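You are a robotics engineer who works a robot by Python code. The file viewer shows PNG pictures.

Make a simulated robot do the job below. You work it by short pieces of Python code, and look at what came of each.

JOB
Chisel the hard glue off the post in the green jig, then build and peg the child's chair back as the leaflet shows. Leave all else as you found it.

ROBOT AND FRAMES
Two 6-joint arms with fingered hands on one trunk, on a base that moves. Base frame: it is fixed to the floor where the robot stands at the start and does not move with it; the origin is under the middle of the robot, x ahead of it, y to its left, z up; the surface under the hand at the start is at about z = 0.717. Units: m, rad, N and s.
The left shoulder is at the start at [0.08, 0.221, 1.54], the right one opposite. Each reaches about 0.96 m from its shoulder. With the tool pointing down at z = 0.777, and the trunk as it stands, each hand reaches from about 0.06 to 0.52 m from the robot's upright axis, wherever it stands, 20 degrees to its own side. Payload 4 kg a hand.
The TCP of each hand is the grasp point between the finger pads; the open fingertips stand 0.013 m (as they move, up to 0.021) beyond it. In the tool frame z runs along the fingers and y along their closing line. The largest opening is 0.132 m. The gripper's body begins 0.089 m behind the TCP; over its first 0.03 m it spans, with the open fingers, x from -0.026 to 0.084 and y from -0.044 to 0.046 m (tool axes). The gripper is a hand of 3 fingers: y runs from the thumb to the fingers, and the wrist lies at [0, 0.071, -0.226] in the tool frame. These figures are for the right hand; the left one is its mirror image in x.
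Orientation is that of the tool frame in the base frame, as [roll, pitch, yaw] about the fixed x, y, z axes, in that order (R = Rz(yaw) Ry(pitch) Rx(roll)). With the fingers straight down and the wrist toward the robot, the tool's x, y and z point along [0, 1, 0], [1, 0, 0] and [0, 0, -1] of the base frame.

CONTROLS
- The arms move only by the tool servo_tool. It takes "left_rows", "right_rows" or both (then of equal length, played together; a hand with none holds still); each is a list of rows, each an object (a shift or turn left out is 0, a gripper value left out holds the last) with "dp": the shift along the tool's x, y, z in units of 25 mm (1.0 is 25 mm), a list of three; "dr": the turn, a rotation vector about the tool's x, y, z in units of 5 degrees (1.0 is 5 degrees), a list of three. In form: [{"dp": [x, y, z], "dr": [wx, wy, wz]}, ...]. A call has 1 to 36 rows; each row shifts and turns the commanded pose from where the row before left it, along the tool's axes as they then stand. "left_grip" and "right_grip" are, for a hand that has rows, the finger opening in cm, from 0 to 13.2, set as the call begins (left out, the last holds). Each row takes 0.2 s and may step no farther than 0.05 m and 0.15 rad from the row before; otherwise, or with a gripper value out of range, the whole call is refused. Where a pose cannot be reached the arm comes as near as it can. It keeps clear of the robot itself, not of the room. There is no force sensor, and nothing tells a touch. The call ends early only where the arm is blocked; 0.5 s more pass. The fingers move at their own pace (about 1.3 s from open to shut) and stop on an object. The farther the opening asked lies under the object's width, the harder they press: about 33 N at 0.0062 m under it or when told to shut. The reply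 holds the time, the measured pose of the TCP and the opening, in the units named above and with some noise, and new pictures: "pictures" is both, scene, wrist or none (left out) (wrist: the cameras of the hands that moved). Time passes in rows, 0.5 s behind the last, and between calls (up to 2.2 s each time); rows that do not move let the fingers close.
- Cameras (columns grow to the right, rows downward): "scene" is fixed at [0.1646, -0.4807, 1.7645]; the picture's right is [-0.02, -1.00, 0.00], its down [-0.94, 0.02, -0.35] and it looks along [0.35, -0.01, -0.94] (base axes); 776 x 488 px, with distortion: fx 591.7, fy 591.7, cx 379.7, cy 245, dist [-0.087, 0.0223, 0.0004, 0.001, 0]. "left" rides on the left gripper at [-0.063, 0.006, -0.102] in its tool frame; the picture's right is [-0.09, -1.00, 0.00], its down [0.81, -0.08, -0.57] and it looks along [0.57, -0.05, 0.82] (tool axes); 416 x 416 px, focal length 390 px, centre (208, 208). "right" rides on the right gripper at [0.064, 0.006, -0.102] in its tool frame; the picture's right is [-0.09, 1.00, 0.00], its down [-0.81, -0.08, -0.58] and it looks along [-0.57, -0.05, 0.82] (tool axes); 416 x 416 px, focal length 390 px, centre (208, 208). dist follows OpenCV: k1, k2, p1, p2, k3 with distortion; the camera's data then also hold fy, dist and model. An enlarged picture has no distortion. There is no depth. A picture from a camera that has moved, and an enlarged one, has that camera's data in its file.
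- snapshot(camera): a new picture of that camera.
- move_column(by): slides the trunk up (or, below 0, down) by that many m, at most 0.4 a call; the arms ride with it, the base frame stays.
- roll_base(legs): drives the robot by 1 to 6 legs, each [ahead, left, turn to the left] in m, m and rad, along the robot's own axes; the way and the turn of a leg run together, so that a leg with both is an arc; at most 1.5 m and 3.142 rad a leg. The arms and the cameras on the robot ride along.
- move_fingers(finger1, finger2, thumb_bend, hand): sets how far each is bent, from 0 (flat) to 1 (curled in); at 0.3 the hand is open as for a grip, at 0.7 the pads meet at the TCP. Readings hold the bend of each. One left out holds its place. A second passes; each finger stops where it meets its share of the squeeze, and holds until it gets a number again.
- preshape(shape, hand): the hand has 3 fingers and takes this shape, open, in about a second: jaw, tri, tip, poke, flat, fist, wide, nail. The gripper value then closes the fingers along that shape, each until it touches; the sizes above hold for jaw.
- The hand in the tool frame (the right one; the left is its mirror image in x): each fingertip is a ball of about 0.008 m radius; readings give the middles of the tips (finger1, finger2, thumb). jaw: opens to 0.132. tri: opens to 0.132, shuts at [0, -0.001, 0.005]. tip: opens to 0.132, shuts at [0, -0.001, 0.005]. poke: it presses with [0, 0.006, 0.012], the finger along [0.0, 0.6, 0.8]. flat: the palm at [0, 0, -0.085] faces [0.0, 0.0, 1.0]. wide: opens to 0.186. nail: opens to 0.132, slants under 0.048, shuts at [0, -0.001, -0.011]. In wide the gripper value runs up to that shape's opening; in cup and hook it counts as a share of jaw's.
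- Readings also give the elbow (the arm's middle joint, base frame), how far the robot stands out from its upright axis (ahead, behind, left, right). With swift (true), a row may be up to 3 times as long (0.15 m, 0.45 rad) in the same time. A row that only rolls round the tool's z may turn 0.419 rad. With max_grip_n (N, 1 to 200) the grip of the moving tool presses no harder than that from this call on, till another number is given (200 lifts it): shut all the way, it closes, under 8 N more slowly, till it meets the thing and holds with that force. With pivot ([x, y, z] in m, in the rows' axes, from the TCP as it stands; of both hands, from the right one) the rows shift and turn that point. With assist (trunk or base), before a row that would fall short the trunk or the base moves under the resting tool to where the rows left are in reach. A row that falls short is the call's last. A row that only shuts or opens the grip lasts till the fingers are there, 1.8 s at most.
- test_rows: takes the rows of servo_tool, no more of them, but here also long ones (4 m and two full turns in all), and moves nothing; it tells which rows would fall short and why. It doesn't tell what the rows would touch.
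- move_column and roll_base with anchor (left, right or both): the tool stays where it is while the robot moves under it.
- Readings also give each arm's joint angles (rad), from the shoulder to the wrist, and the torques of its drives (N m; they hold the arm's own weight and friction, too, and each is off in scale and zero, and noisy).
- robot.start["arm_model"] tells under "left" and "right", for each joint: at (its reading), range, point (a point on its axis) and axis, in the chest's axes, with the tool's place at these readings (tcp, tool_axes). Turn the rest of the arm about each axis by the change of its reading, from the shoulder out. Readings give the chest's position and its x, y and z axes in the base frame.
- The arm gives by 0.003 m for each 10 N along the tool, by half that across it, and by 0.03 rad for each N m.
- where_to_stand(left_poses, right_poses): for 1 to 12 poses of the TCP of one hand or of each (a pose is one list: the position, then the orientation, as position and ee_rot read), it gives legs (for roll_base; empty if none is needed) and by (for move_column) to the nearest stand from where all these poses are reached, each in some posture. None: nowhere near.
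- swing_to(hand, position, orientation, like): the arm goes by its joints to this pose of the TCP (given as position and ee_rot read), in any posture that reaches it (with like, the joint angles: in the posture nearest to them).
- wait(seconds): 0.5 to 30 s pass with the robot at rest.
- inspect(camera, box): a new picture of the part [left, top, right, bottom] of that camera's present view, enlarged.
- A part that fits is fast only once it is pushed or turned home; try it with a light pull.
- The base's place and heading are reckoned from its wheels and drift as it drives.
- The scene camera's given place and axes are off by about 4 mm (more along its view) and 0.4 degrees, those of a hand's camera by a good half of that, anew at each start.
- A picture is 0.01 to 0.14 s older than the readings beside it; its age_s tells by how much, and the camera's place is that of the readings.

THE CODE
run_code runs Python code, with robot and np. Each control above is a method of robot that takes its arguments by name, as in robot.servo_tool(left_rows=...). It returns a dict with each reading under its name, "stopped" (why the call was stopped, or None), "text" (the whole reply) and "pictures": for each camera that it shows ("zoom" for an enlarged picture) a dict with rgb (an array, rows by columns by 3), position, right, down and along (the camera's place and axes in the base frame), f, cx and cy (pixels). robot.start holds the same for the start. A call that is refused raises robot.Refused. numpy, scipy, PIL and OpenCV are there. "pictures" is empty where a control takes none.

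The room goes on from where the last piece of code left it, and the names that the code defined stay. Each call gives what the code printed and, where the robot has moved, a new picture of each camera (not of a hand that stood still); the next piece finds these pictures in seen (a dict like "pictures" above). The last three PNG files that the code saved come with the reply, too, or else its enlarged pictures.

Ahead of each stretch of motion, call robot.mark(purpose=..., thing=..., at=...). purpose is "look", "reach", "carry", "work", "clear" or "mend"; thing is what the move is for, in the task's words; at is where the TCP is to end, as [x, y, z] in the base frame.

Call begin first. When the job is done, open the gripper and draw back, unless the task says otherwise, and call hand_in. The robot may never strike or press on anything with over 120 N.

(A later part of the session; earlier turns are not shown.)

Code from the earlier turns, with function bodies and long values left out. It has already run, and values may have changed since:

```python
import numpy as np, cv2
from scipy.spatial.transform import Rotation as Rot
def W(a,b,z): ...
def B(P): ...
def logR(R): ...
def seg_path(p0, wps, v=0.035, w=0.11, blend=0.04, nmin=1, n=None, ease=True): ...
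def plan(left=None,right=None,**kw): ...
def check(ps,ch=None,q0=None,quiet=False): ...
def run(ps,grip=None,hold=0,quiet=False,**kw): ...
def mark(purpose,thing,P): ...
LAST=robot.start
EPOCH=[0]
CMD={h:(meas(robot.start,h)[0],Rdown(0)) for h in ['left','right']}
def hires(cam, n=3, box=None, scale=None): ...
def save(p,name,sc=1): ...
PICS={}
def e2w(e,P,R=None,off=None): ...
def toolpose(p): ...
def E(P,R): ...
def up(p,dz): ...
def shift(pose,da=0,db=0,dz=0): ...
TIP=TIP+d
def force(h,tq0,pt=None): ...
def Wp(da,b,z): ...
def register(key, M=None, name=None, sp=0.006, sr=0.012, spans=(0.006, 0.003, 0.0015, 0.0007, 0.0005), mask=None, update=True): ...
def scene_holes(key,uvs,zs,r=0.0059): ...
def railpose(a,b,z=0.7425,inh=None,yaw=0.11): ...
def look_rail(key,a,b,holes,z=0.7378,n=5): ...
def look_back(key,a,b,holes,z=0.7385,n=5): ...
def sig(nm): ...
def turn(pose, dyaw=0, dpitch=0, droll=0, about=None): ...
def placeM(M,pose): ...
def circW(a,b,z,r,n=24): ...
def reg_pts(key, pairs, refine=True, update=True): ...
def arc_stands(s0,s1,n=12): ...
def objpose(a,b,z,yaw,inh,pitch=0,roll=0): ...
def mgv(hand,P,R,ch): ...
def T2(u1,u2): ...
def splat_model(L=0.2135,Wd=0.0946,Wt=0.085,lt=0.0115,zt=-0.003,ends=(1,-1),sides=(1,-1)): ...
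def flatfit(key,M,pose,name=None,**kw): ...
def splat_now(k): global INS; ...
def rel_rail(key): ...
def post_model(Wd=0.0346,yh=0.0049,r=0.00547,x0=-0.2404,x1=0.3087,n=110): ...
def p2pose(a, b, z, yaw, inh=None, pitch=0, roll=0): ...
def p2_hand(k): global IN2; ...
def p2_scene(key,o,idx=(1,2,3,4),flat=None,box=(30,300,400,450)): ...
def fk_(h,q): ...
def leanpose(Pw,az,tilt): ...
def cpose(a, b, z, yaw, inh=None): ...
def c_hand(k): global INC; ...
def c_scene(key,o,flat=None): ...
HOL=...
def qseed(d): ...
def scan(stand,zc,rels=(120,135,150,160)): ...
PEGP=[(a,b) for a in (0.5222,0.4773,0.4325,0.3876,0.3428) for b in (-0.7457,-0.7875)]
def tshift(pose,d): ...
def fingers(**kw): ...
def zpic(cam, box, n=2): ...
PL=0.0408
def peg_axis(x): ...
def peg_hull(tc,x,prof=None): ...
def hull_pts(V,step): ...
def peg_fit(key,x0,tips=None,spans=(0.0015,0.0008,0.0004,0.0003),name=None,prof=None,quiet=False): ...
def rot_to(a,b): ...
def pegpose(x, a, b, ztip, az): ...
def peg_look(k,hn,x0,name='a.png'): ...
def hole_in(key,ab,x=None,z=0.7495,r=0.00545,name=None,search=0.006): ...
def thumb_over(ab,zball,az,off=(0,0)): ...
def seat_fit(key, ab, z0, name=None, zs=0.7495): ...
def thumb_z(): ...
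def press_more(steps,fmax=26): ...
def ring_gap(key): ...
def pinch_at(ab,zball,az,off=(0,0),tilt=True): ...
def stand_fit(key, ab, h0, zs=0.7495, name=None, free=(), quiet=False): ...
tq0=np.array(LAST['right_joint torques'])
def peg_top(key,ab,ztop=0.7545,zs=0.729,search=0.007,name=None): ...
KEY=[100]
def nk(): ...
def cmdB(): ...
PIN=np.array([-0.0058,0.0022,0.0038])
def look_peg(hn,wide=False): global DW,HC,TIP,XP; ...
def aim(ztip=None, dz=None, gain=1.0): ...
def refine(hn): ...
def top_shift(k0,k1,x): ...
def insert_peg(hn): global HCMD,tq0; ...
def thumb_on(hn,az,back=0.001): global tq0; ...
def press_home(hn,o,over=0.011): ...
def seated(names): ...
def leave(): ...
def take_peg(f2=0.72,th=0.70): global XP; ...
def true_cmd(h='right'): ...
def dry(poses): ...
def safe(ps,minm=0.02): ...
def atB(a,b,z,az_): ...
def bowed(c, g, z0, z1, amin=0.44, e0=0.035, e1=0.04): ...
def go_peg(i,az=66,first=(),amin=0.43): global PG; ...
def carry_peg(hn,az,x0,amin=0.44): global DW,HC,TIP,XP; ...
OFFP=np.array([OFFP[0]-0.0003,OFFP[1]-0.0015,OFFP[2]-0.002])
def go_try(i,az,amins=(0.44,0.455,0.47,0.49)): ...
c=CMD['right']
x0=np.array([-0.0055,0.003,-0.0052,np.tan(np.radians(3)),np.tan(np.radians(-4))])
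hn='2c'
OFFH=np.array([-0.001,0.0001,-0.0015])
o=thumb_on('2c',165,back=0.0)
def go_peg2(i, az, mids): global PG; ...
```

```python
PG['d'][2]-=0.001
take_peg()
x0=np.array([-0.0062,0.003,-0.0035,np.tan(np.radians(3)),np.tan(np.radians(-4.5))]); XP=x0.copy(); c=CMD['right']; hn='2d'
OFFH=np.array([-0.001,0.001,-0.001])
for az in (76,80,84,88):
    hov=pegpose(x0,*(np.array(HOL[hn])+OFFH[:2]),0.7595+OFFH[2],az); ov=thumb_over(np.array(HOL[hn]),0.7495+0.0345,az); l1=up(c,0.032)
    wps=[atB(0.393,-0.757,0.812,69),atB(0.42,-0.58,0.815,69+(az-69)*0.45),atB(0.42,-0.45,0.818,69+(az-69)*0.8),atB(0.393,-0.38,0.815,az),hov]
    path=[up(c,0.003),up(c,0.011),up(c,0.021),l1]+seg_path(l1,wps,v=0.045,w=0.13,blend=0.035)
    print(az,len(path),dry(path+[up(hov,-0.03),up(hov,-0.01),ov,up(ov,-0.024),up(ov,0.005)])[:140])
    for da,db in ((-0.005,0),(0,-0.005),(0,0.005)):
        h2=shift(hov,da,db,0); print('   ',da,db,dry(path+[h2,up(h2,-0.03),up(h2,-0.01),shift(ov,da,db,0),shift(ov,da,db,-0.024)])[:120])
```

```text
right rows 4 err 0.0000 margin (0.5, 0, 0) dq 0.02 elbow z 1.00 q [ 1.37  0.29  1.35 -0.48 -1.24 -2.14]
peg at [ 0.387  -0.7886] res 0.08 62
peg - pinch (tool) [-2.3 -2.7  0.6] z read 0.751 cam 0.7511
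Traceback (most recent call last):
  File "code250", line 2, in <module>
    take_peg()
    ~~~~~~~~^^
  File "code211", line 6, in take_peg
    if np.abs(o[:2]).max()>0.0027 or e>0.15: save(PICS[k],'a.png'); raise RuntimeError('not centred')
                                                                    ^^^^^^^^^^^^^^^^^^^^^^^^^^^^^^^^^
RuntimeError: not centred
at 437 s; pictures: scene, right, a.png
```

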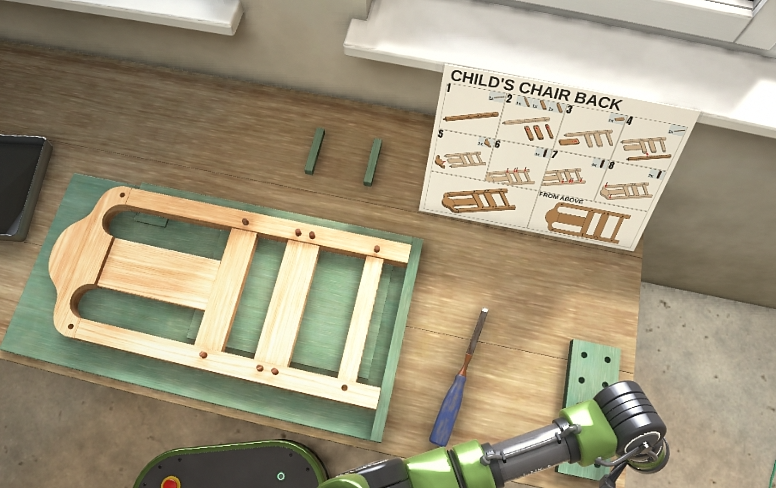

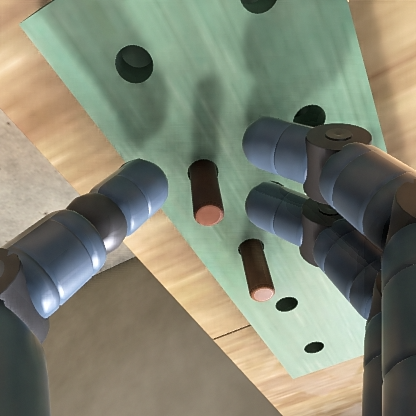

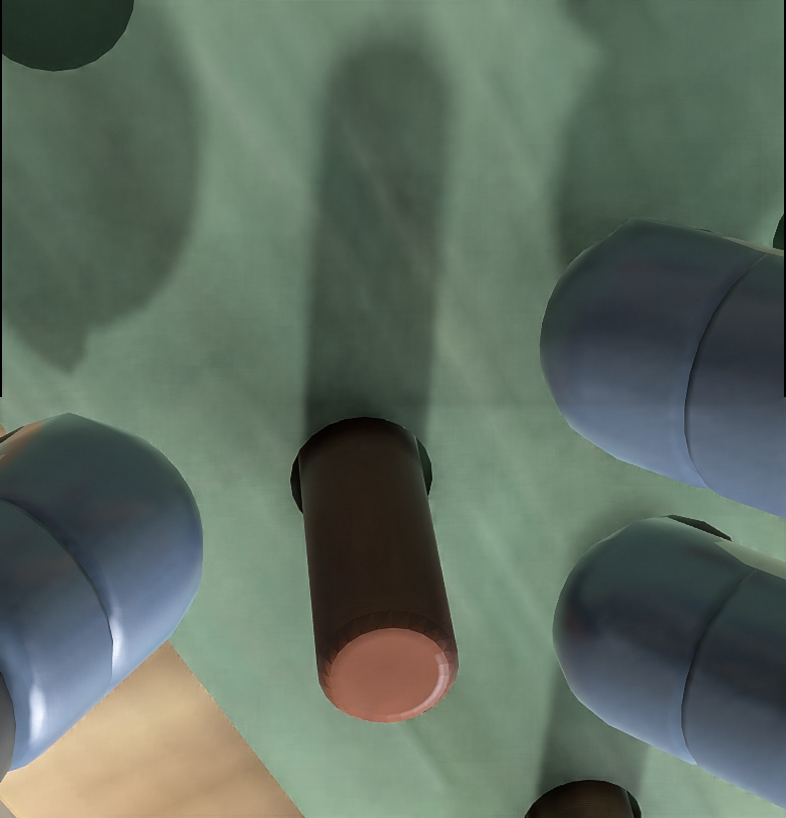

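```python
k='P%d'%KEY[0]; y,e=peg_top(k,PG['y'],search=0.004); tp=toolpose(k); d=np.r_[y,0.747]-B(tp[0]+tp[1]@PIN); print(d*1000)
PG['d']=np.r_[d[:2]*0.85,0.0]; PG['y']=y
take_peg()
```

```text
peg at [ 0.387  -0.7886] res 0.08 62
[ 1.1221 -3.3382 -0.7342]
right rows 1 err 0.0000 margin (0.5, 0, 0) dq 0.03 elbow z 1.00 q [ 1.37  0.3   1.33 -0.48 -1.23 -2.14]
peg at [ 0.3875 -0.7881] res 0.08 63
peg - pinch (tool) [-0.4 -0.8  0.1] z read 0.75 cam 0.7505
tips [[0.0123, 0.0195, 0.0047], [-0.0117, 0.0099, 0.0052], [-0.0003, -0.0092, 0.0045]] bend [0.63, 0.69, 0.7] stopped None t 438.6
nominal [-6.6  2.1 -3.5] [ 2.5 -4.7]
at 439 s; pictures: scene, right, a.png
```

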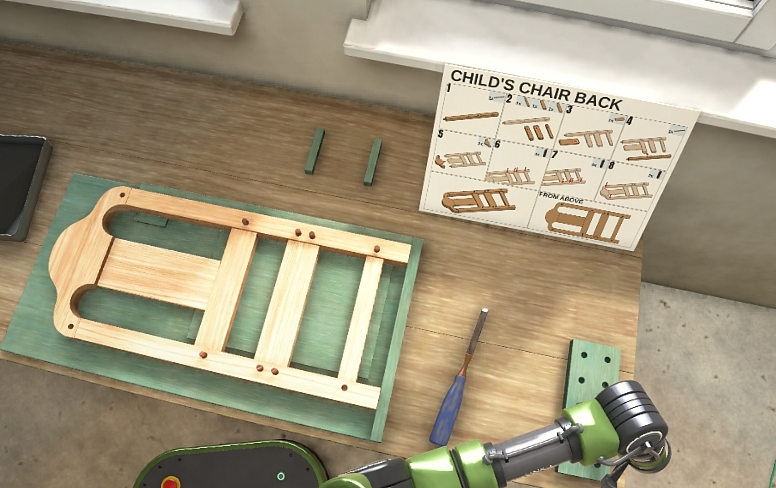

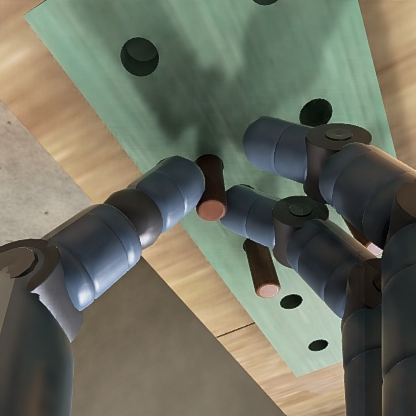

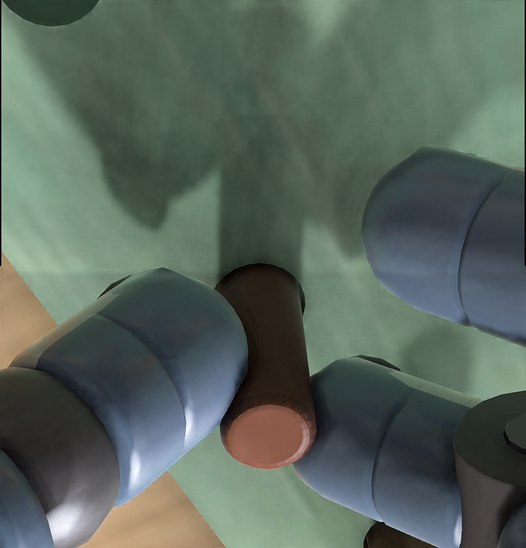

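```python
x0=np.array([-0.0066,0.0026,-0.0042,np.tan(np.radians(3)),np.tan(np.radians(-4))]); XP=x0.copy(); c=CMD['right']; hn='2d'
OFFH=np.array([-0.001,0.001,-0.001])
def path2d(az):
    hov=pegpose(x0,*(np.array(HOL[hn])+OFFH[:2]),0.7595+OFFH[2],az); ov=thumb_over(np.array(HOL[hn]),0.7495+0.0345,az); l1=up(c,0.032)
    wps=[atB(0.393,-0.757,0.812,69),atB(0.42,-0.58,0.815,69+(az-69)*0.45),atB(0.42,-0.45,0.818,69+(az-69)*0.8),atB(0.393,-0.38,0.815,az),hov]
    return [up(c,0.003),up(c,0.011),up(c,0.021),l1]+seg_path(l1,wps,v=0.045,w=0.13,blend=0.035),hov,ov
for az in (76,80,84,88):
    path,hov,ov=path2d(az)
    print(az,len(path),dry(path+[up(hov,-0.03),up(hov,-0.01),ov,up(ov,-0.024),up(ov,0.005)])[:140])
    for da,db in ((-0.005,0),(0,-0.005),(0,0.005)):
        h2=shift(hov,da,db,0); print('   ',da,db,dry(path+[h2,up(h2,-0.03),up(h2,-0.01),shift(ov,da,db,0),shift(ov,da,db,-0.024)])[:120])
```

```text
76 16 right hand would fall short: row 19, 21 (row 19: joint 5 at its end (1 is at the shoulder); short by 0.004 m and 0.017 rad; the last pose is
    -0.005 0 right hand would fall short: row 20 (row 20: joint 5 at its end (1 is at the shoulder); short by 0.004 m and 0.017 rad; 
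    0 -0.005 every row is in reach
    0 0.005 right hand would fall short: row 20 (row 20: joint 5 at its end (1 is at the shoulder); short by 0.006 m and 0.017 rad; 
80 16 right hand would fall short: row 15 (row 15: the arm would meet the robot's body; short by 0.007 m and 0.0 rad; another posture of the arm r
    -0.005 0 right hand would fall short: row 15 (row 15: the arm would meet the robot's body; short by 0.007 m and 0.0 rad; another 
    0 -0.005 right hand would fall short: row 15 (row 15: the arm would meet the robot's body; short by 0.007 m and 0.0 rad; another 
    0 0.005 right hand would fall short: row 15 (row 15: the arm would meet the robot's body; short by 0.007 m and 0.0 rad; another 
84 16 right hand would fall short: row 15, 16, 17 (row 15: the arm would meet the robot's body; short by 0.012 m and 0.0 rad; another posture of t
    -0.005 0 right hand would fall short: row 15, 16, 17, 18 (row 15: the arm would meet the robot's body; short by 0.012 m and 0.0 r
    0 -0.005 right hand would fall short: row 15, 16, 18 (row 15: the arm would meet the robot's body; short by 0.012 m and 0.0 rad; 
    0 0.005 right hand would fall short: row 15, 16, 17, 18 (row 15: the arm would meet the robot's body; short by 0.012 m and 0.0 r
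88 16 right hand would fall short: row 15, 16, 17 (row 15: the arm would meet the robot's body; short by 0.016 m and 0.0 rad; another posture of t
    -0.005 0 right hand would fall short: row 15, 16, 17, 18 (row 15: the arm would meet the robot's body; short by 0.016 m and 0.0 r
    0 -0.005 right hand would fall short: row 15, 16, 18 (row 15: the arm would meet the robot's body; short by 0.016 m and 0.0 rad; 
    0 0.005 right hand would fall short: row 15, 16, 17, 18 (row 15: the arm would meet the robot's body; short by 0.016 m and 0.0 r
at 439 s; pictures: scene
```

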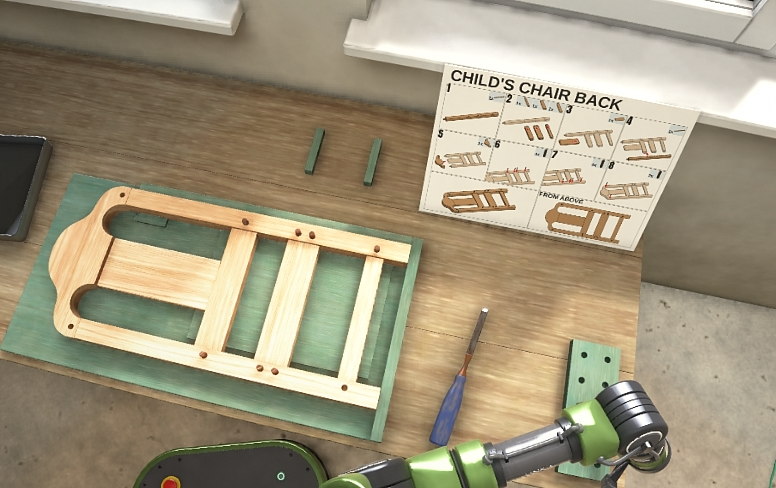

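```python
def path2d(az,azt):
    hov=pegpose(x0,*(np.array(HOL[hn])+OFFH[:2]),0.7595+OFFH[2],az); ov=thumb_over(np.array(HOL[hn]),0.7495+0.0345,azt); l1=up(c,0.032)
    wps=[atB(0.393,-0.757,0.812,69),atB(0.42,-0.58,0.813,69+(az-69)*0.45),atB(0.425,-0.44,0.813,69+(az-69)*0.8),atB(0.403,-0.37,0.807,az),hov]
    return [up(c,0.003),up(c,0.011),up(c,0.021),l1]+seg_path(l1,wps,v=0.045,w=0.13,blend=0.035),hov,ov
for az,azt in ((70,86),(73,86),(76,86)):
    path,hov,ov=path2d(az,azt)
    for da,db in ((0,0),(-0.008,0),(-0.015,0),(0,-0.01),(0,0.01)):
        h2=shift(hov,da,db,0); print(az,da,db,dry(path+[h2,up(h2,-0.03),up(h2,-0.01),shift(ov,da/3,db/3,0),shift(ov,da/3,db/3,-0.024),shift(ov,0,0,0.01),shift(ov,0.05,-0.03,0.01)])[:120])
for h_,azs in (('c1',(160,180,200)),('c2',(170,185,200))):
    for az in azs:
        hov=pegpose(x0,*HOL[h_],0.7595,az); ov=thumb_over(np.array(HOL[h_]),0.7495+0.0345,az)
        ps_=[up(c,0.04)]+bowed(c,hov,0.812,0.818,0.47)+[hov,up(hov,-0.03),up(hov,-0.01),ov,up(ov,-0.026),up(ov,0.005)]
        print(h_,az,dry(ps_)[:200]); check({'right':ps_})
```

```text
70 0 0 every row is in reach
70 -0.008 0 every row is in reach
70 -0.015 0 every row is in reach
70 0 -0.01 every row is in reach
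70 0 0.01 every row is in reach
73 0 0 every row is in reach
73 -0.008 0 every row is in reach
73 -0.015 0 every row is in reach
73 0 -0.01 every row is in reach
73 0 0.01 every row is in reach
76 0 0 every row is in reach
76 -0.008 0 every row is in reach
76 -0.015 0 every row is in reach
76 0 -0.01 every row is in reach
76 0 0.01 every row is in reach
c1 160 right hand would fall short: row 9, 12 (row 9: the arm is stretched; short by 0.005 m and 0.0 rad; another posture of the arm reaches the last pose; with assist the robot looks for a place from which 
right rows 13 err 0.0202 margin (0.0, 2, 8) dq 0.66 elbow z 0.97 q [-0.57  1.04  0.14 -0.77 -1.06 -1.55]
c1 180 every row is in reach
right rows 13 err 0.0000 margin (0.36, 2, 8) dq 0.62 elbow z 0.97 q [-0.54  0.73  0.74 -0.59 -1.06 -2.09]
c1 200 every row is in reach
right rows 13 err 0.0000 margin (0.4, 5, 7) dq 0.61 elbow z 0.97 q [-0.5   0.64  0.9  -0.37 -0.94 -2.54]
c2 170 every row is in reach
right rows 13 err 0.0000 margin (0.29, 4, 5) dq 0.54 elbow z 0.97 q [-0.97  0.33  1.4  -0.69 -1.63 -1.75]
c2 185 every row is in reach
right rows 13 err 0.0000 margin (0.41, 4, 5) dq 0.54 elbow z 0.97 q [-0.96  0.27  1.49 -0.64 -1.48 -1.98]
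c2 200 every row is in reach
right rows 13 err 0.0000 margin (0.44, 2, 4) dq 0.53 elbow z 0.97 q [-0.93  0.21  1.57 -0.55 -1.34 -2.23]
at 439 s; pictures: scene
```

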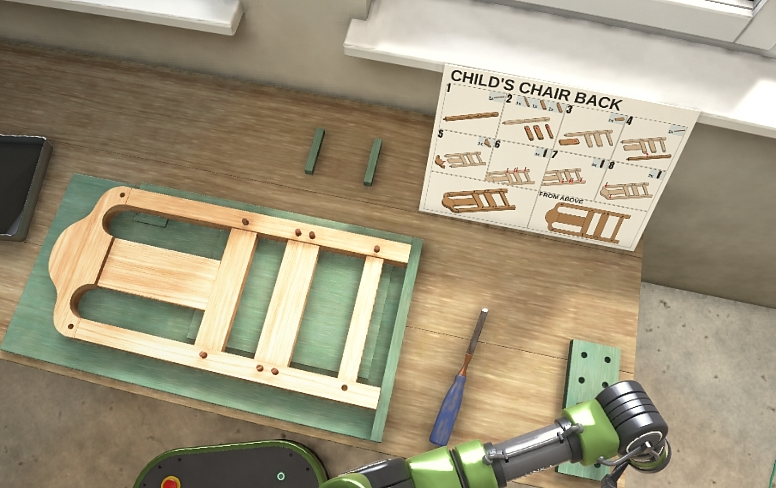

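```python
path,hov,ov=path2d(74,86)
mark('carry','peg',up(hov,-0.03)[0])
ps={'right':path}; safe(ps); run(ps,quiet=True)
if 'out of reach' in LAST['text']: raise RuntimeError(LAST['text'])
look_peg(hn,wide=True)
```

```text
right rows 17 err 0.0000 margin (0.07, 4, 16) dq 0.14 elbow z 0.97 q [ 0.23 -0.4   2.2  -0.65 -1.94 -1.38]
peg top [-7.5  2.9 -2.6] tip [-3.6 -1.4 37.8] tilt [ 5.5 -6.1] med 0.03 p90 0.15 mm 128
hole [ 0.3745 -0.348   0.7495] n 40 res 0.02
lean [-3.2 -1.3] offset mm [ 2.1 -1.7 -8.5] z read 0.7959 cam 0.7956 [[-0.0117, 0.0114, 0.0046], [0.0008, -0.008, 0.0038]]
at 443 s; pictures: scene, right, a.png
```

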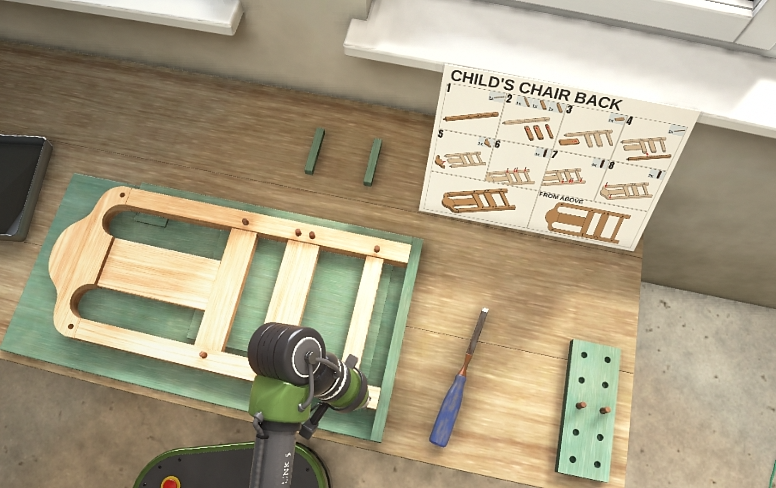

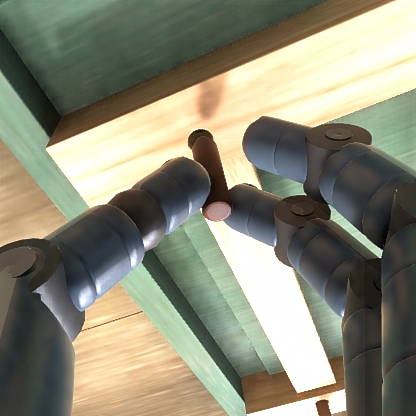

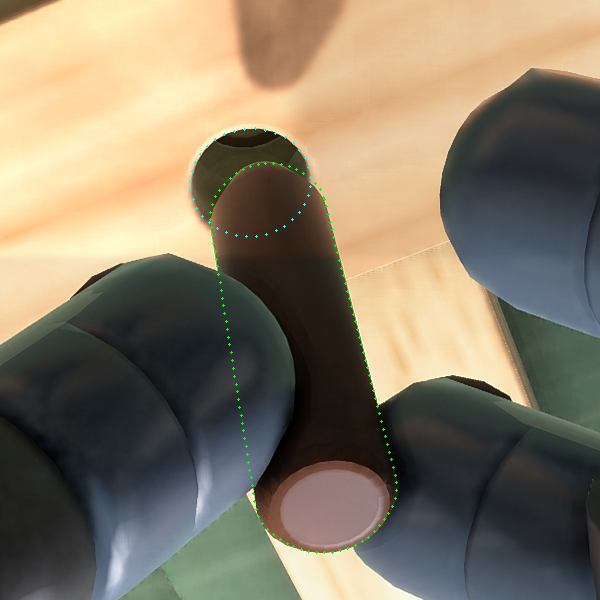

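```python
t=aim(ztip=0.754,gain=0.9); print(dry([t,up(t,-0.012),up(t,-0.025),up(t,-0.006),ov,up(ov,-0.024)]))
refine('2d')
```

```text
every row is in reach
right rows 2 err 0.0000 margin (0.12, 4, 0) dq 0.06 elbow z 0.99 q [ 0.27 -0.44  2.21 -0.61 -1.85 -1.35]
peg top [-7.3  2.9 -2.8] tip [-3.6 -1.3 37.6] tilt [ 5.3 -6.1] med 0.03 p90 0.17 mm 128
hole [ 0.375  -0.3475  0.7495] n 42 res 0.02
lean [ 0.3 -0.1] offset mm [ 0.5  0.1 -4.8] z read 0.7913 cam 0.7913 [[-0.0117, 0.0114, 0.0046], [0.0008, -0.008, 0.0038]]
at 444 s; pictures: scene, right, a.png
```

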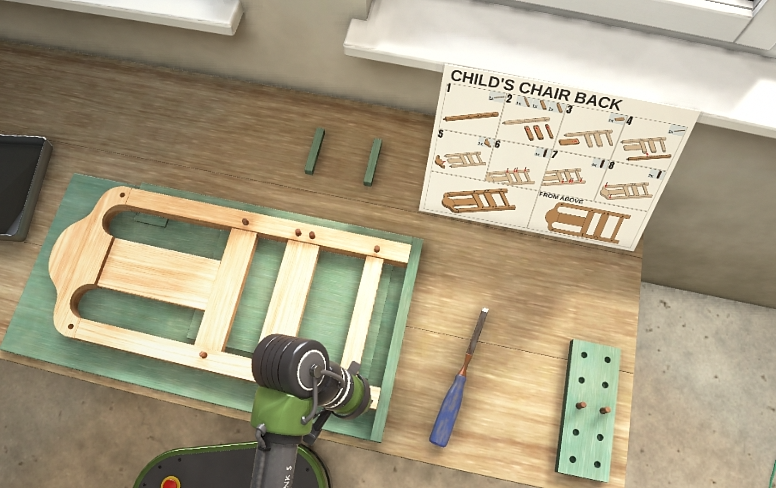

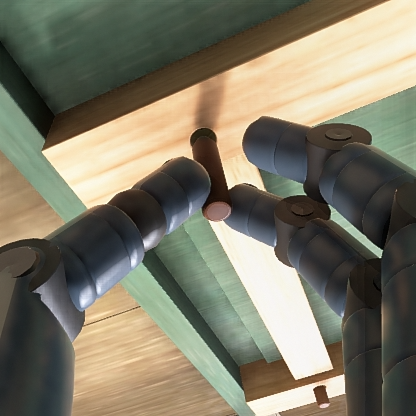

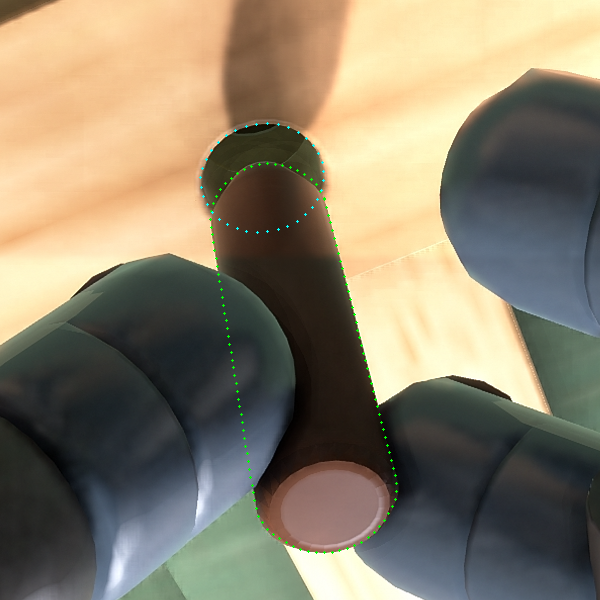

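```python
insert_peg('2d')
o=thumb_on('2d',86,back=0.0)
```

```text
right rows 5 err 0.0000 margin (0.16, 4, 0) dq 0.02 elbow z 0.99 q [ 0.27 -0.44  2.18 -0.6  -1.82 -1.33]
stage 1: F [ 0.2 -0.  -0.3] peg moved in hand 0.1 mm (match 0.81)
stage 2: F [-0.9  0.7  2.3] peg moved in hand 0.6 mm (match 0.91)
cmd - nominal [ 0.3 -1.2 -1.1]
right rows 9 err 0.0000 margin (0.09, 4, 7) dq 0.05 elbow z 0.98 q [ 0.1  -0.36  2.13 -0.71 -1.91 -1.48]
hole [ 0.3753 -0.346   0.7495] n 72 res 0.06
thumb - hole [ 1.8 -1.1 33.2]
at 449 s; pictures: scene, right, a.png
```

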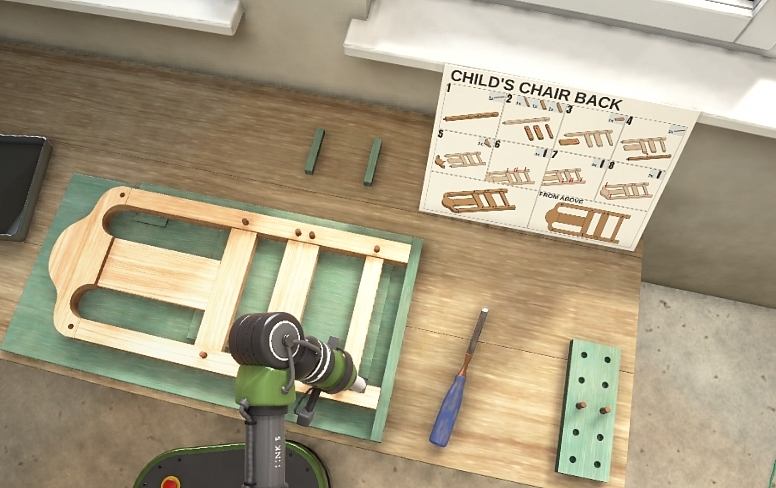

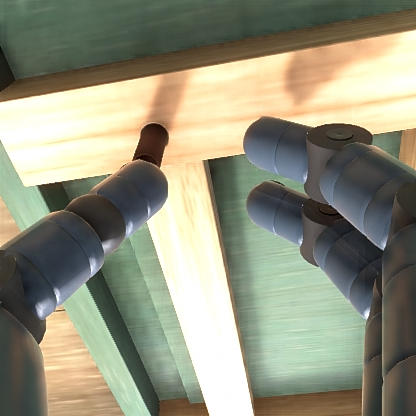

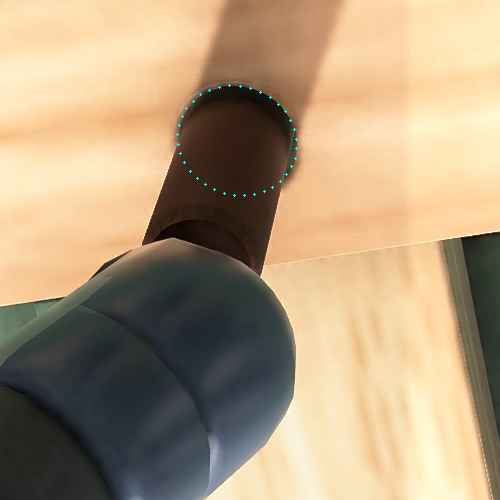

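```python
F,X=press_home('2d',o,over=0.010)
```

```text
right rows 7 err 0.0000 margin (0.09, 4, 0) dq 0.01 elbow z 0.98 q [ 0.09 -0.37  2.08 -0.7  -1.87 -1.43]
F [-2.  -3.  22.4] thumb [ 0.3748 -0.3438  0.7727] z read 0.7757
at 450 s; pictures: scene, right, a.png
```

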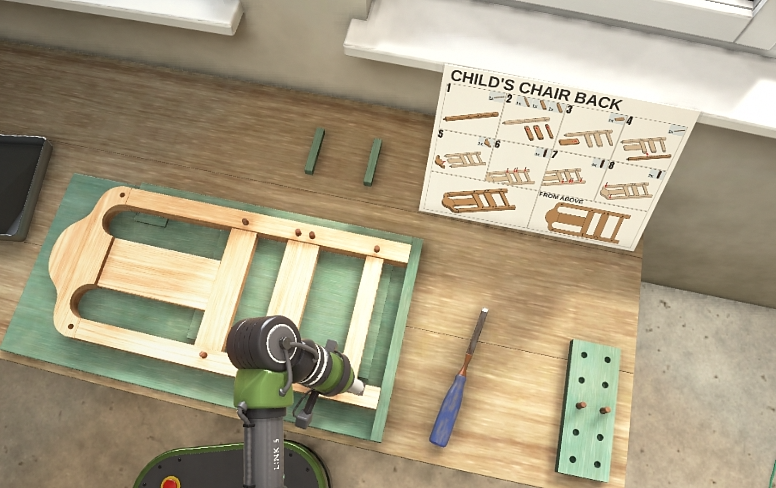

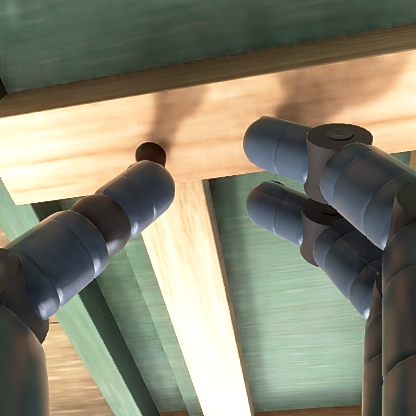

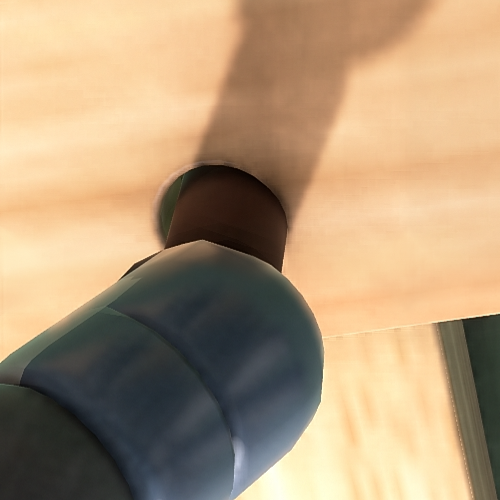

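```python
go_peg2(4,66,[(0.40,-0.355,0.802),(0.435,-0.45,0.803),(0.44,-0.58,0.803),(0.432,-0.70,0.803)])
seated(['1a','1b','1c','1d','2a','2b','2c','2d'])
```

```text
right rows 13 err 0.0000 margin (0.1, 4, 0) dq 0.14 elbow z 0.97 q [ 1.24  0.29  1.41 -0.53 -1.37 -2.03]
peg at [ 0.4336 -0.7462] res 0.04 52
to go [  0.8  -0.6 -24.8] z read 0.7743 cam 0.7751
1a proud 12.8 mm, side 0.5, res 0.01
1b proud 14.1 mm, side -0.4, res 0.01
1c proud 14.5 mm, side -0.4, res 0.07
1d proud 12.3 mm, side -0.4, res 0.06
2a proud 14.4 mm, side -0.2, res 0.03
2b proud 13.3 mm, side -0.1, res 0.03
2c proud 14.6 mm, side -0.2, res 0.03
2d proud 10.2 mm, side -0.5, res 0.03
at 454 s; pictures: scene, right, a.png, b.png
```

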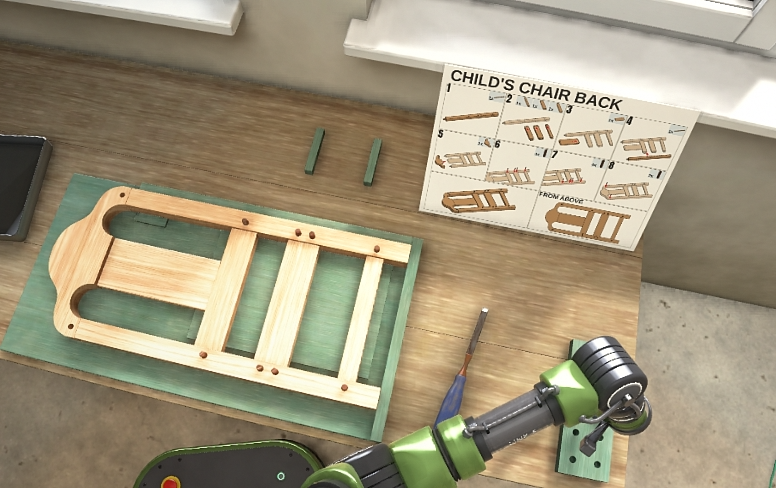

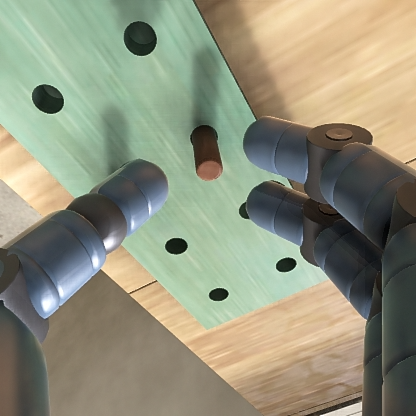

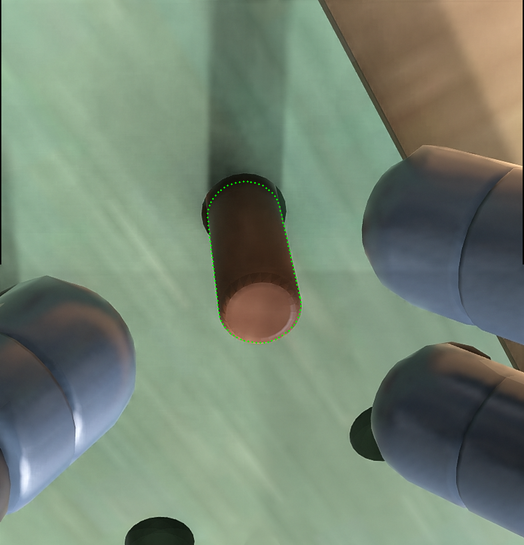

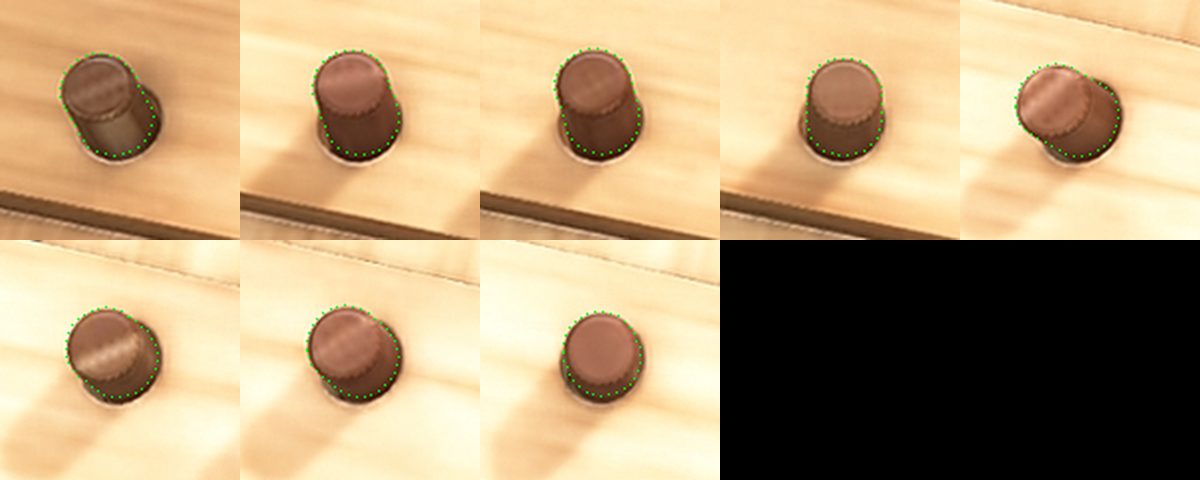

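```python
take_peg()
```

```text
right rows 4 err 0.0000 margin (0.63, 0, 0) dq 0.03 elbow z 0.99 q [ 1.24  0.28  1.35 -0.53 -1.31 -1.99]
peg at [ 0.4331 -0.7465] res 0.05 63
peg - pinch (tool) [ 1.6 -0.2 -1.6] z read 0.7487 cam 0.7489
tips [[0.0123, 0.0195, 0.0047], [-0.0119, 0.0095, 0.0038], [-0.0001, -0.0099, 0.0041]] bend [0.63, 0.7, 0.7] stopped None t 456.7
nominal [-4.5  2.6 -5.2] [ 2.7 -4.7]
at 457 s; pictures: scene, right, a.png
```

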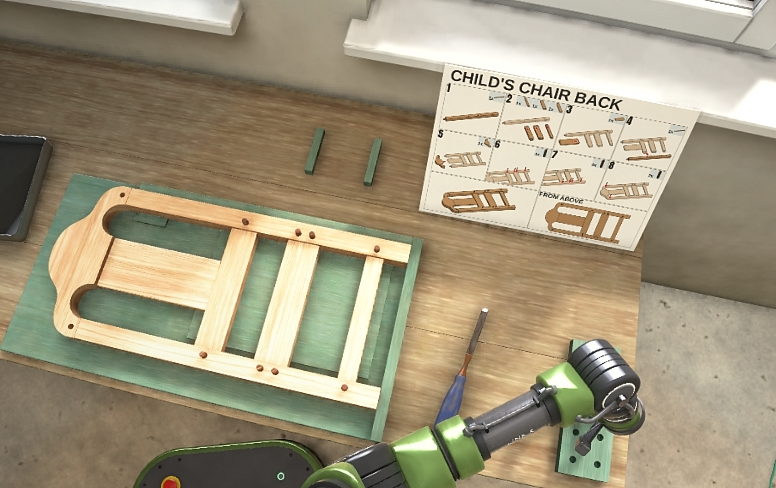

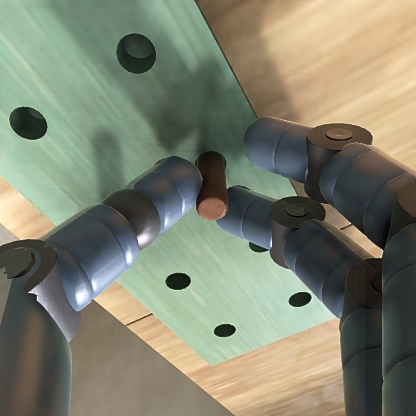

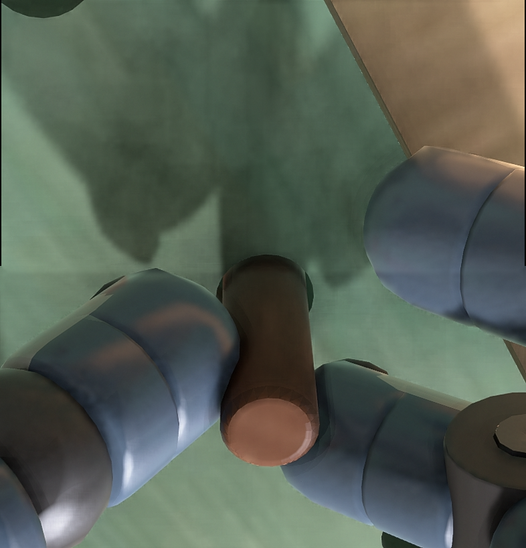

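```python
k='P%d'%KEY[0]; tp=toolpose(k)
y,e=peg_top(k,PG['y'],search=0.003,name='a.png')
d=tp[1].T@np.array([0,0,-1.]); T=tp[1].T@(W(*y,0.7545)-tp[0]); print(T*1000)
r=robot.snapshot(camera='right')
vs=[]
for t in LAST['right_fingertips'][1:]:
    v=np.array(t)-T; w=v-(v@d)*d; vs.append(w); print((v@d*1000).round(1), (np.linalg.norm(w)*1000).round(1), (w*1000).round(1))
print('angle',np.degrees(np.arccos(vs[0]@vs[1]/np.linalg.norm(vs[0])/np.linalg.norm(vs[1]))))
prev=[kk for kk in PICS if kk.startswith('P')][-12:]; print(prev)
```

```text
peg at [ 0.4324 -0.7481] res 0.03 10
[-4.5289  1.4977 -5.5254]
8.3 11.7 [-7.8  8.7  1.1]
10.7 11.3 [  3.9 -10.5  -1. ]
angle 158.8291543246288
['P154', 'P155', 'P156', 'P157', 'P158', 'P159', 'P160', 'P161', 'P162', 'P163', 'P164', 'P165']
at 457 s; pictures: a.png
```

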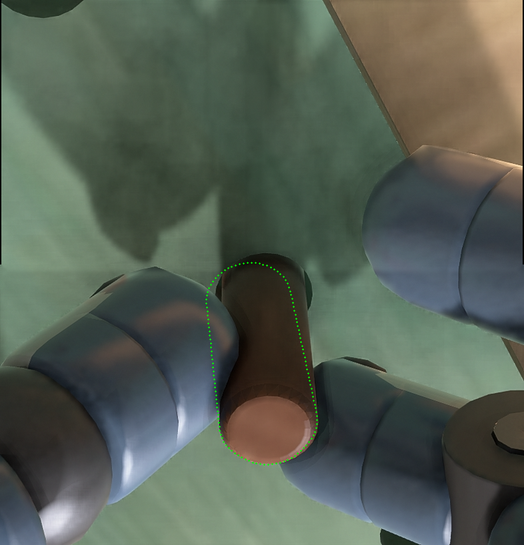

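```python
hole_in.__defaults__=(None,0.7495,0.0053,None,0.006)
OFFH=np.array([-0.0025,0.003,-0.002])
x0=np.array([-0.005,0.0028,-0.0056,np.tan(np.radians(3.5)),np.tan(np.radians(-3.5))])
carry_peg('c1',196,x0,amin=0.46)
```

```text
right rows 27 err 0.0000 margin (0.51, 4, 14) dq 0.22 elbow z 0.97 q [-0.46  0.76  0.69 -0.32 -0.88 -2.49]
peg top [-4.1  2.9 -6.6] tip [-2.7  0.2 34. ] tilt [ 2.1 -3.8] med 0.04 p90 0.11 mm 128
hole [0.6307 0.1578 0.7495] n 57 res 0.02
lean [0.1 1.6] offset mm [ 3.9 -1.6 -8.8] z read 0.792 cam 0.7921 [[-0.0123, 0.0098, 0.0045], [-0.0001, -0.0078, 0.0041]]
at 464 s; pictures: scene, right, a.png
```

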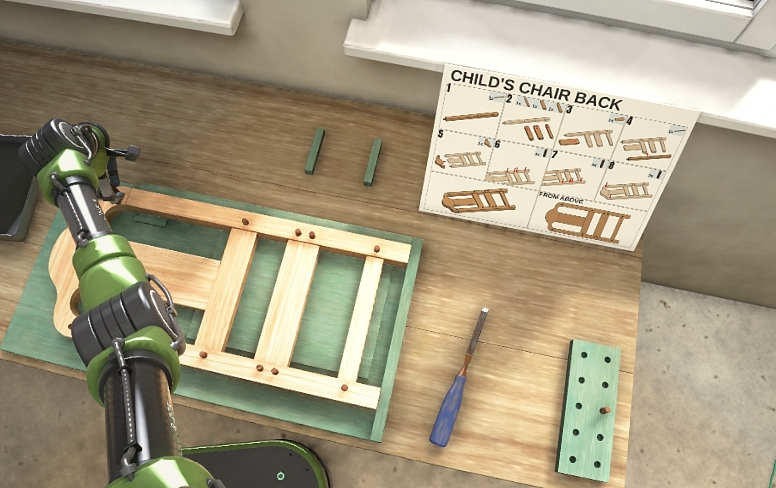

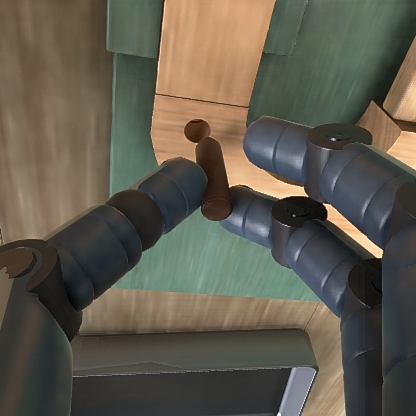

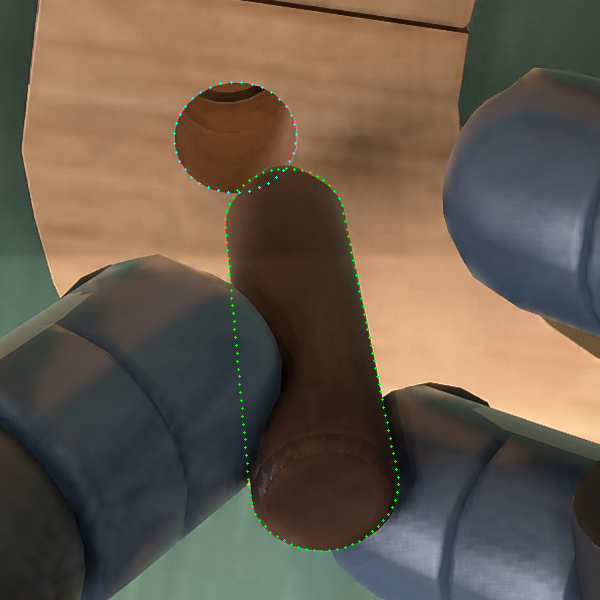

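```python
refine('c1')
```

```text
right rows 2 err 0.0000 margin (0.52, 5, 0) dq 0.10 elbow z 1.10 q [-0.46  0.79  0.63 -0.34 -0.87 -2.48]
peg top [-3.9  3.  -6.9] tip [-2.6  0.2 33.8] tilt [ 1.9 -3.8] med 0.04 p90 0.11 mm 128
hole [0.63   0.1573 0.7495] n 37 res 0.04
lean [-0.4  0. ] offset mm [ 0.   1.1 -4.7] z read 0.7878 cam 0.7877 [[-0.0123, 0.0098, 0.0045], [-0.0001, -0.0078, 0.0041]]
at 465 s; pictures: scene, right, a.png
```

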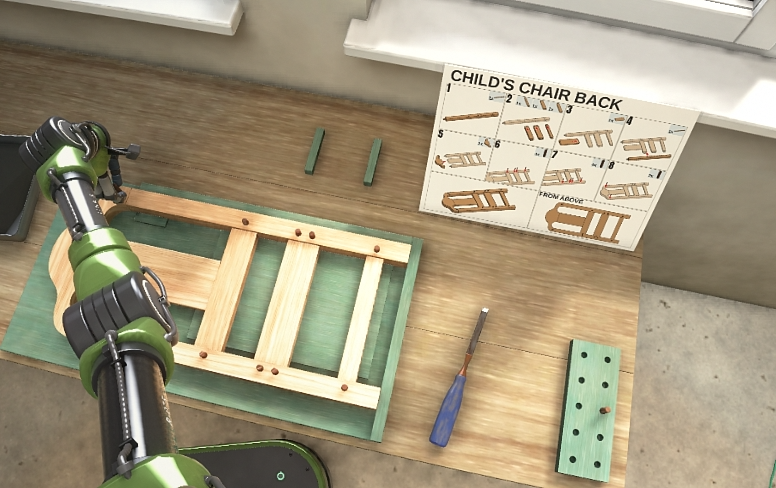

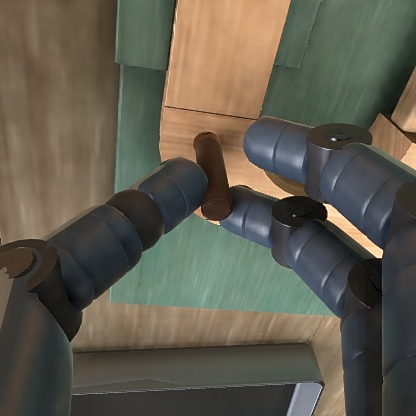

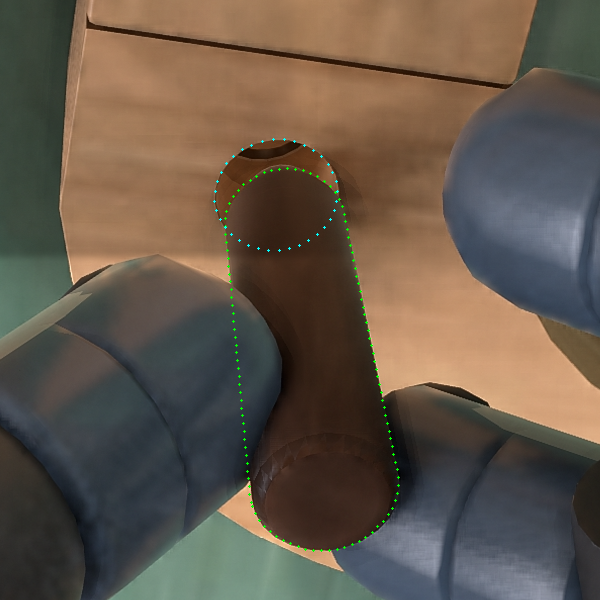

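```python
def insert_peg(hn,d2=0.0125):
    global tq0,HCMD
    k0='P%d'%KEY[0]; c=CMD['right']; tq0=np.array(LAST['right_joint torques']); t1=aim(dz=-0.0015); t2=shift(t1,0,0,0.7495-0.007-TIP[2]+0.0015)
    T,d=peg_axis(XP); HCMD=B(e2w(EPOCH[0],t1[0]+t1[1]@(T+PL*d),t1[1])[0]); zoff=HCMD[2]+0.0015-TIP[2]
    mark('work','peg',shift(t2,0,0,-0.012)[0])
    ps={'right':[t1]+seg_path(t1,[t2],n=4)}; safe(ps); run(ps,quiet=True); F=force('right',tq0)[0]
    k=nk(); PICS[k]=hires('right',4,box=(130,70,290,245)); mv,sc=top_shift(k0,k,XP); print('stage 1: F',F,'peg moved in hand %.1f mm (match %.2f)'%(mv*1000,sc))
    HCMD[2]=zoff
    if F[2]>4.5 or mv>0.0016 or sc<0.4: save(PICS[k],'a.png'); raise RuntimeError('peg may not have entered')
    ps=plan(right=[shift(t2,0,0,-d2)],v=0.006); run(ps,quiet=True); F=force('right',tq0)[0]
    k=nk(); PICS[k]=hires('right',4,box=(130,70,290,245)); mv,sc=top_shift(k0,k,XP); print('stage 2: F',F,'peg moved in hand %.1f mm (match %.2f)'%(mv*1000,sc))
    if F[2]>9 or mv>0.003: save(PICS[k],'a.png'); raise RuntimeError('peg stuck')
    print('cmd - nominal',((HCMD-np.r_[HOL[hn],0])*1000).round(1))
insert_peg('c1',0.011)
o=thumb_on('c1',196,back=0.0)
```

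```text
right rows 5 err 0.0000 margin (0.52, 2, 4) dq 0.07 elbow z 1.11 q [-0.46  0.81  0.55 -0.37 -0.82 -2.44]
stage 1: F [-1.6 -0.8  2.3] peg moved in hand 0.1 mm (match 0.93)
stage 2: F [-2.6 -0.4  2.3] peg moved in hand 0.8 mm (match 0.91)
cmd - nominal [1.2 2.7 0.3]
right rows 8 err 0.0000 margin (0.4, 2, 0) dq 0.11 elbow z 1.07 q [-0.51  0.66  0.86 -0.43 -0.94 -2.44]
hole [0.6323 0.1602 0.7495] n 72 res 0.05
thumb - hole [ 0.7 -0.7 36.2]
at 469 s; pictures: scene, right, a.png
```

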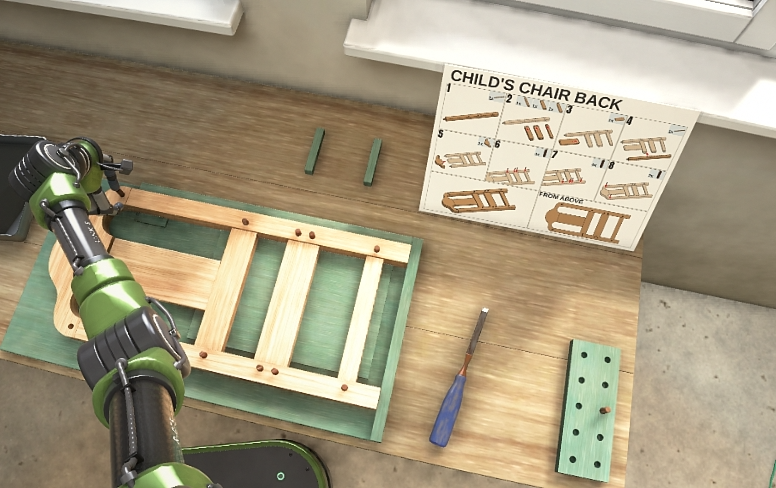

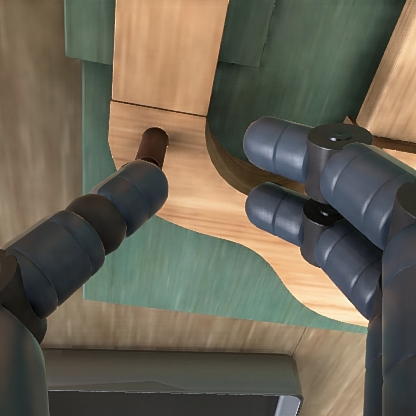

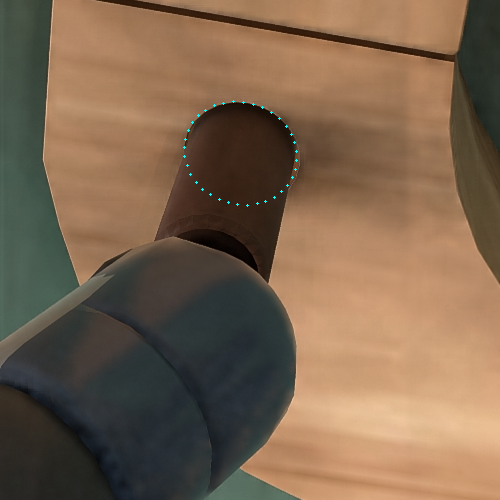

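```python
F,X=press_home('c1',o,over=0.015)
```

```text
right rows 8 err 0.0000 margin (0.57, 5, 0) dq 0.03 elbow z 1.07 q [-0.51  0.68  0.74 -0.46 -0.85 -2.38]
F [ 0.9 -2.1 25.5] thumb [0.6318 0.1599 0.7728] z read 0.7755
at 471 s; pictures: scene, right, a.png
```

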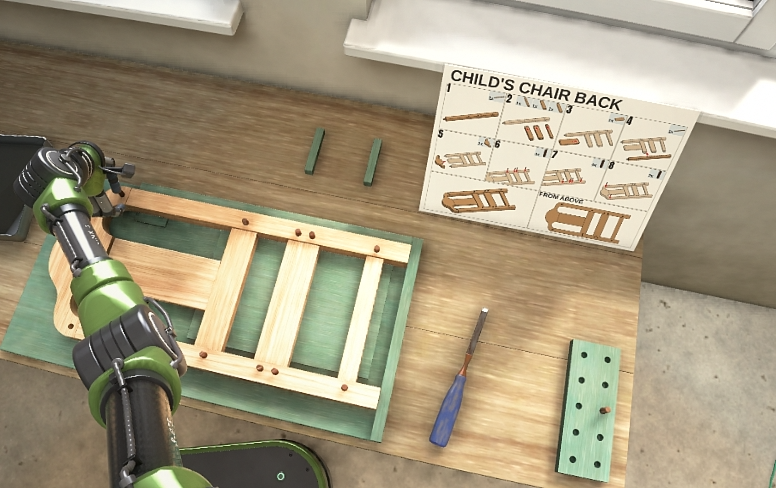

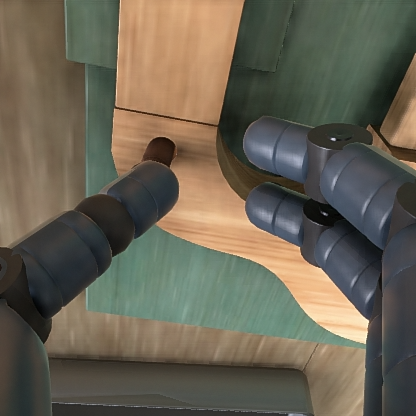

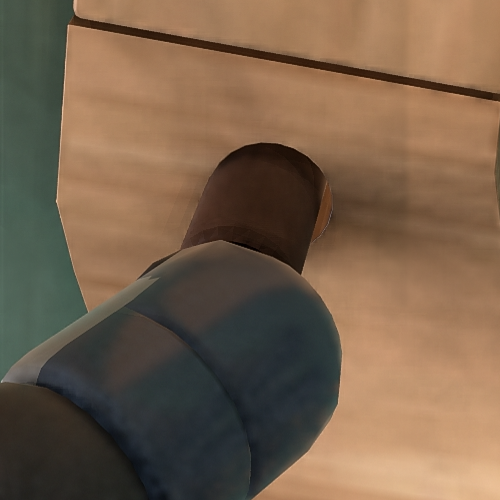

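```python
def leave(h=0.034): return [up(CMD['right'],h)]
go_peg(5,68,first=leave(),amin=0.46)
seated(['c1'])
```

```text
right rows 24 err 0.0000 margin (0.56, 2, 13) dq 0.20 elbow z 0.97 q [ 1.29  0.38  1.29 -0.5  -1.3  -2.09]
peg at [ 0.4336 -0.7892] res 0.05 51
to go [ -0.4  -1.2 -28.9] z read 0.778 cam 0.7792
c1 proud 14.8 mm, side -0.2, res 0.03
at 477 s; pictures: scene, right, a.png, b.png
```

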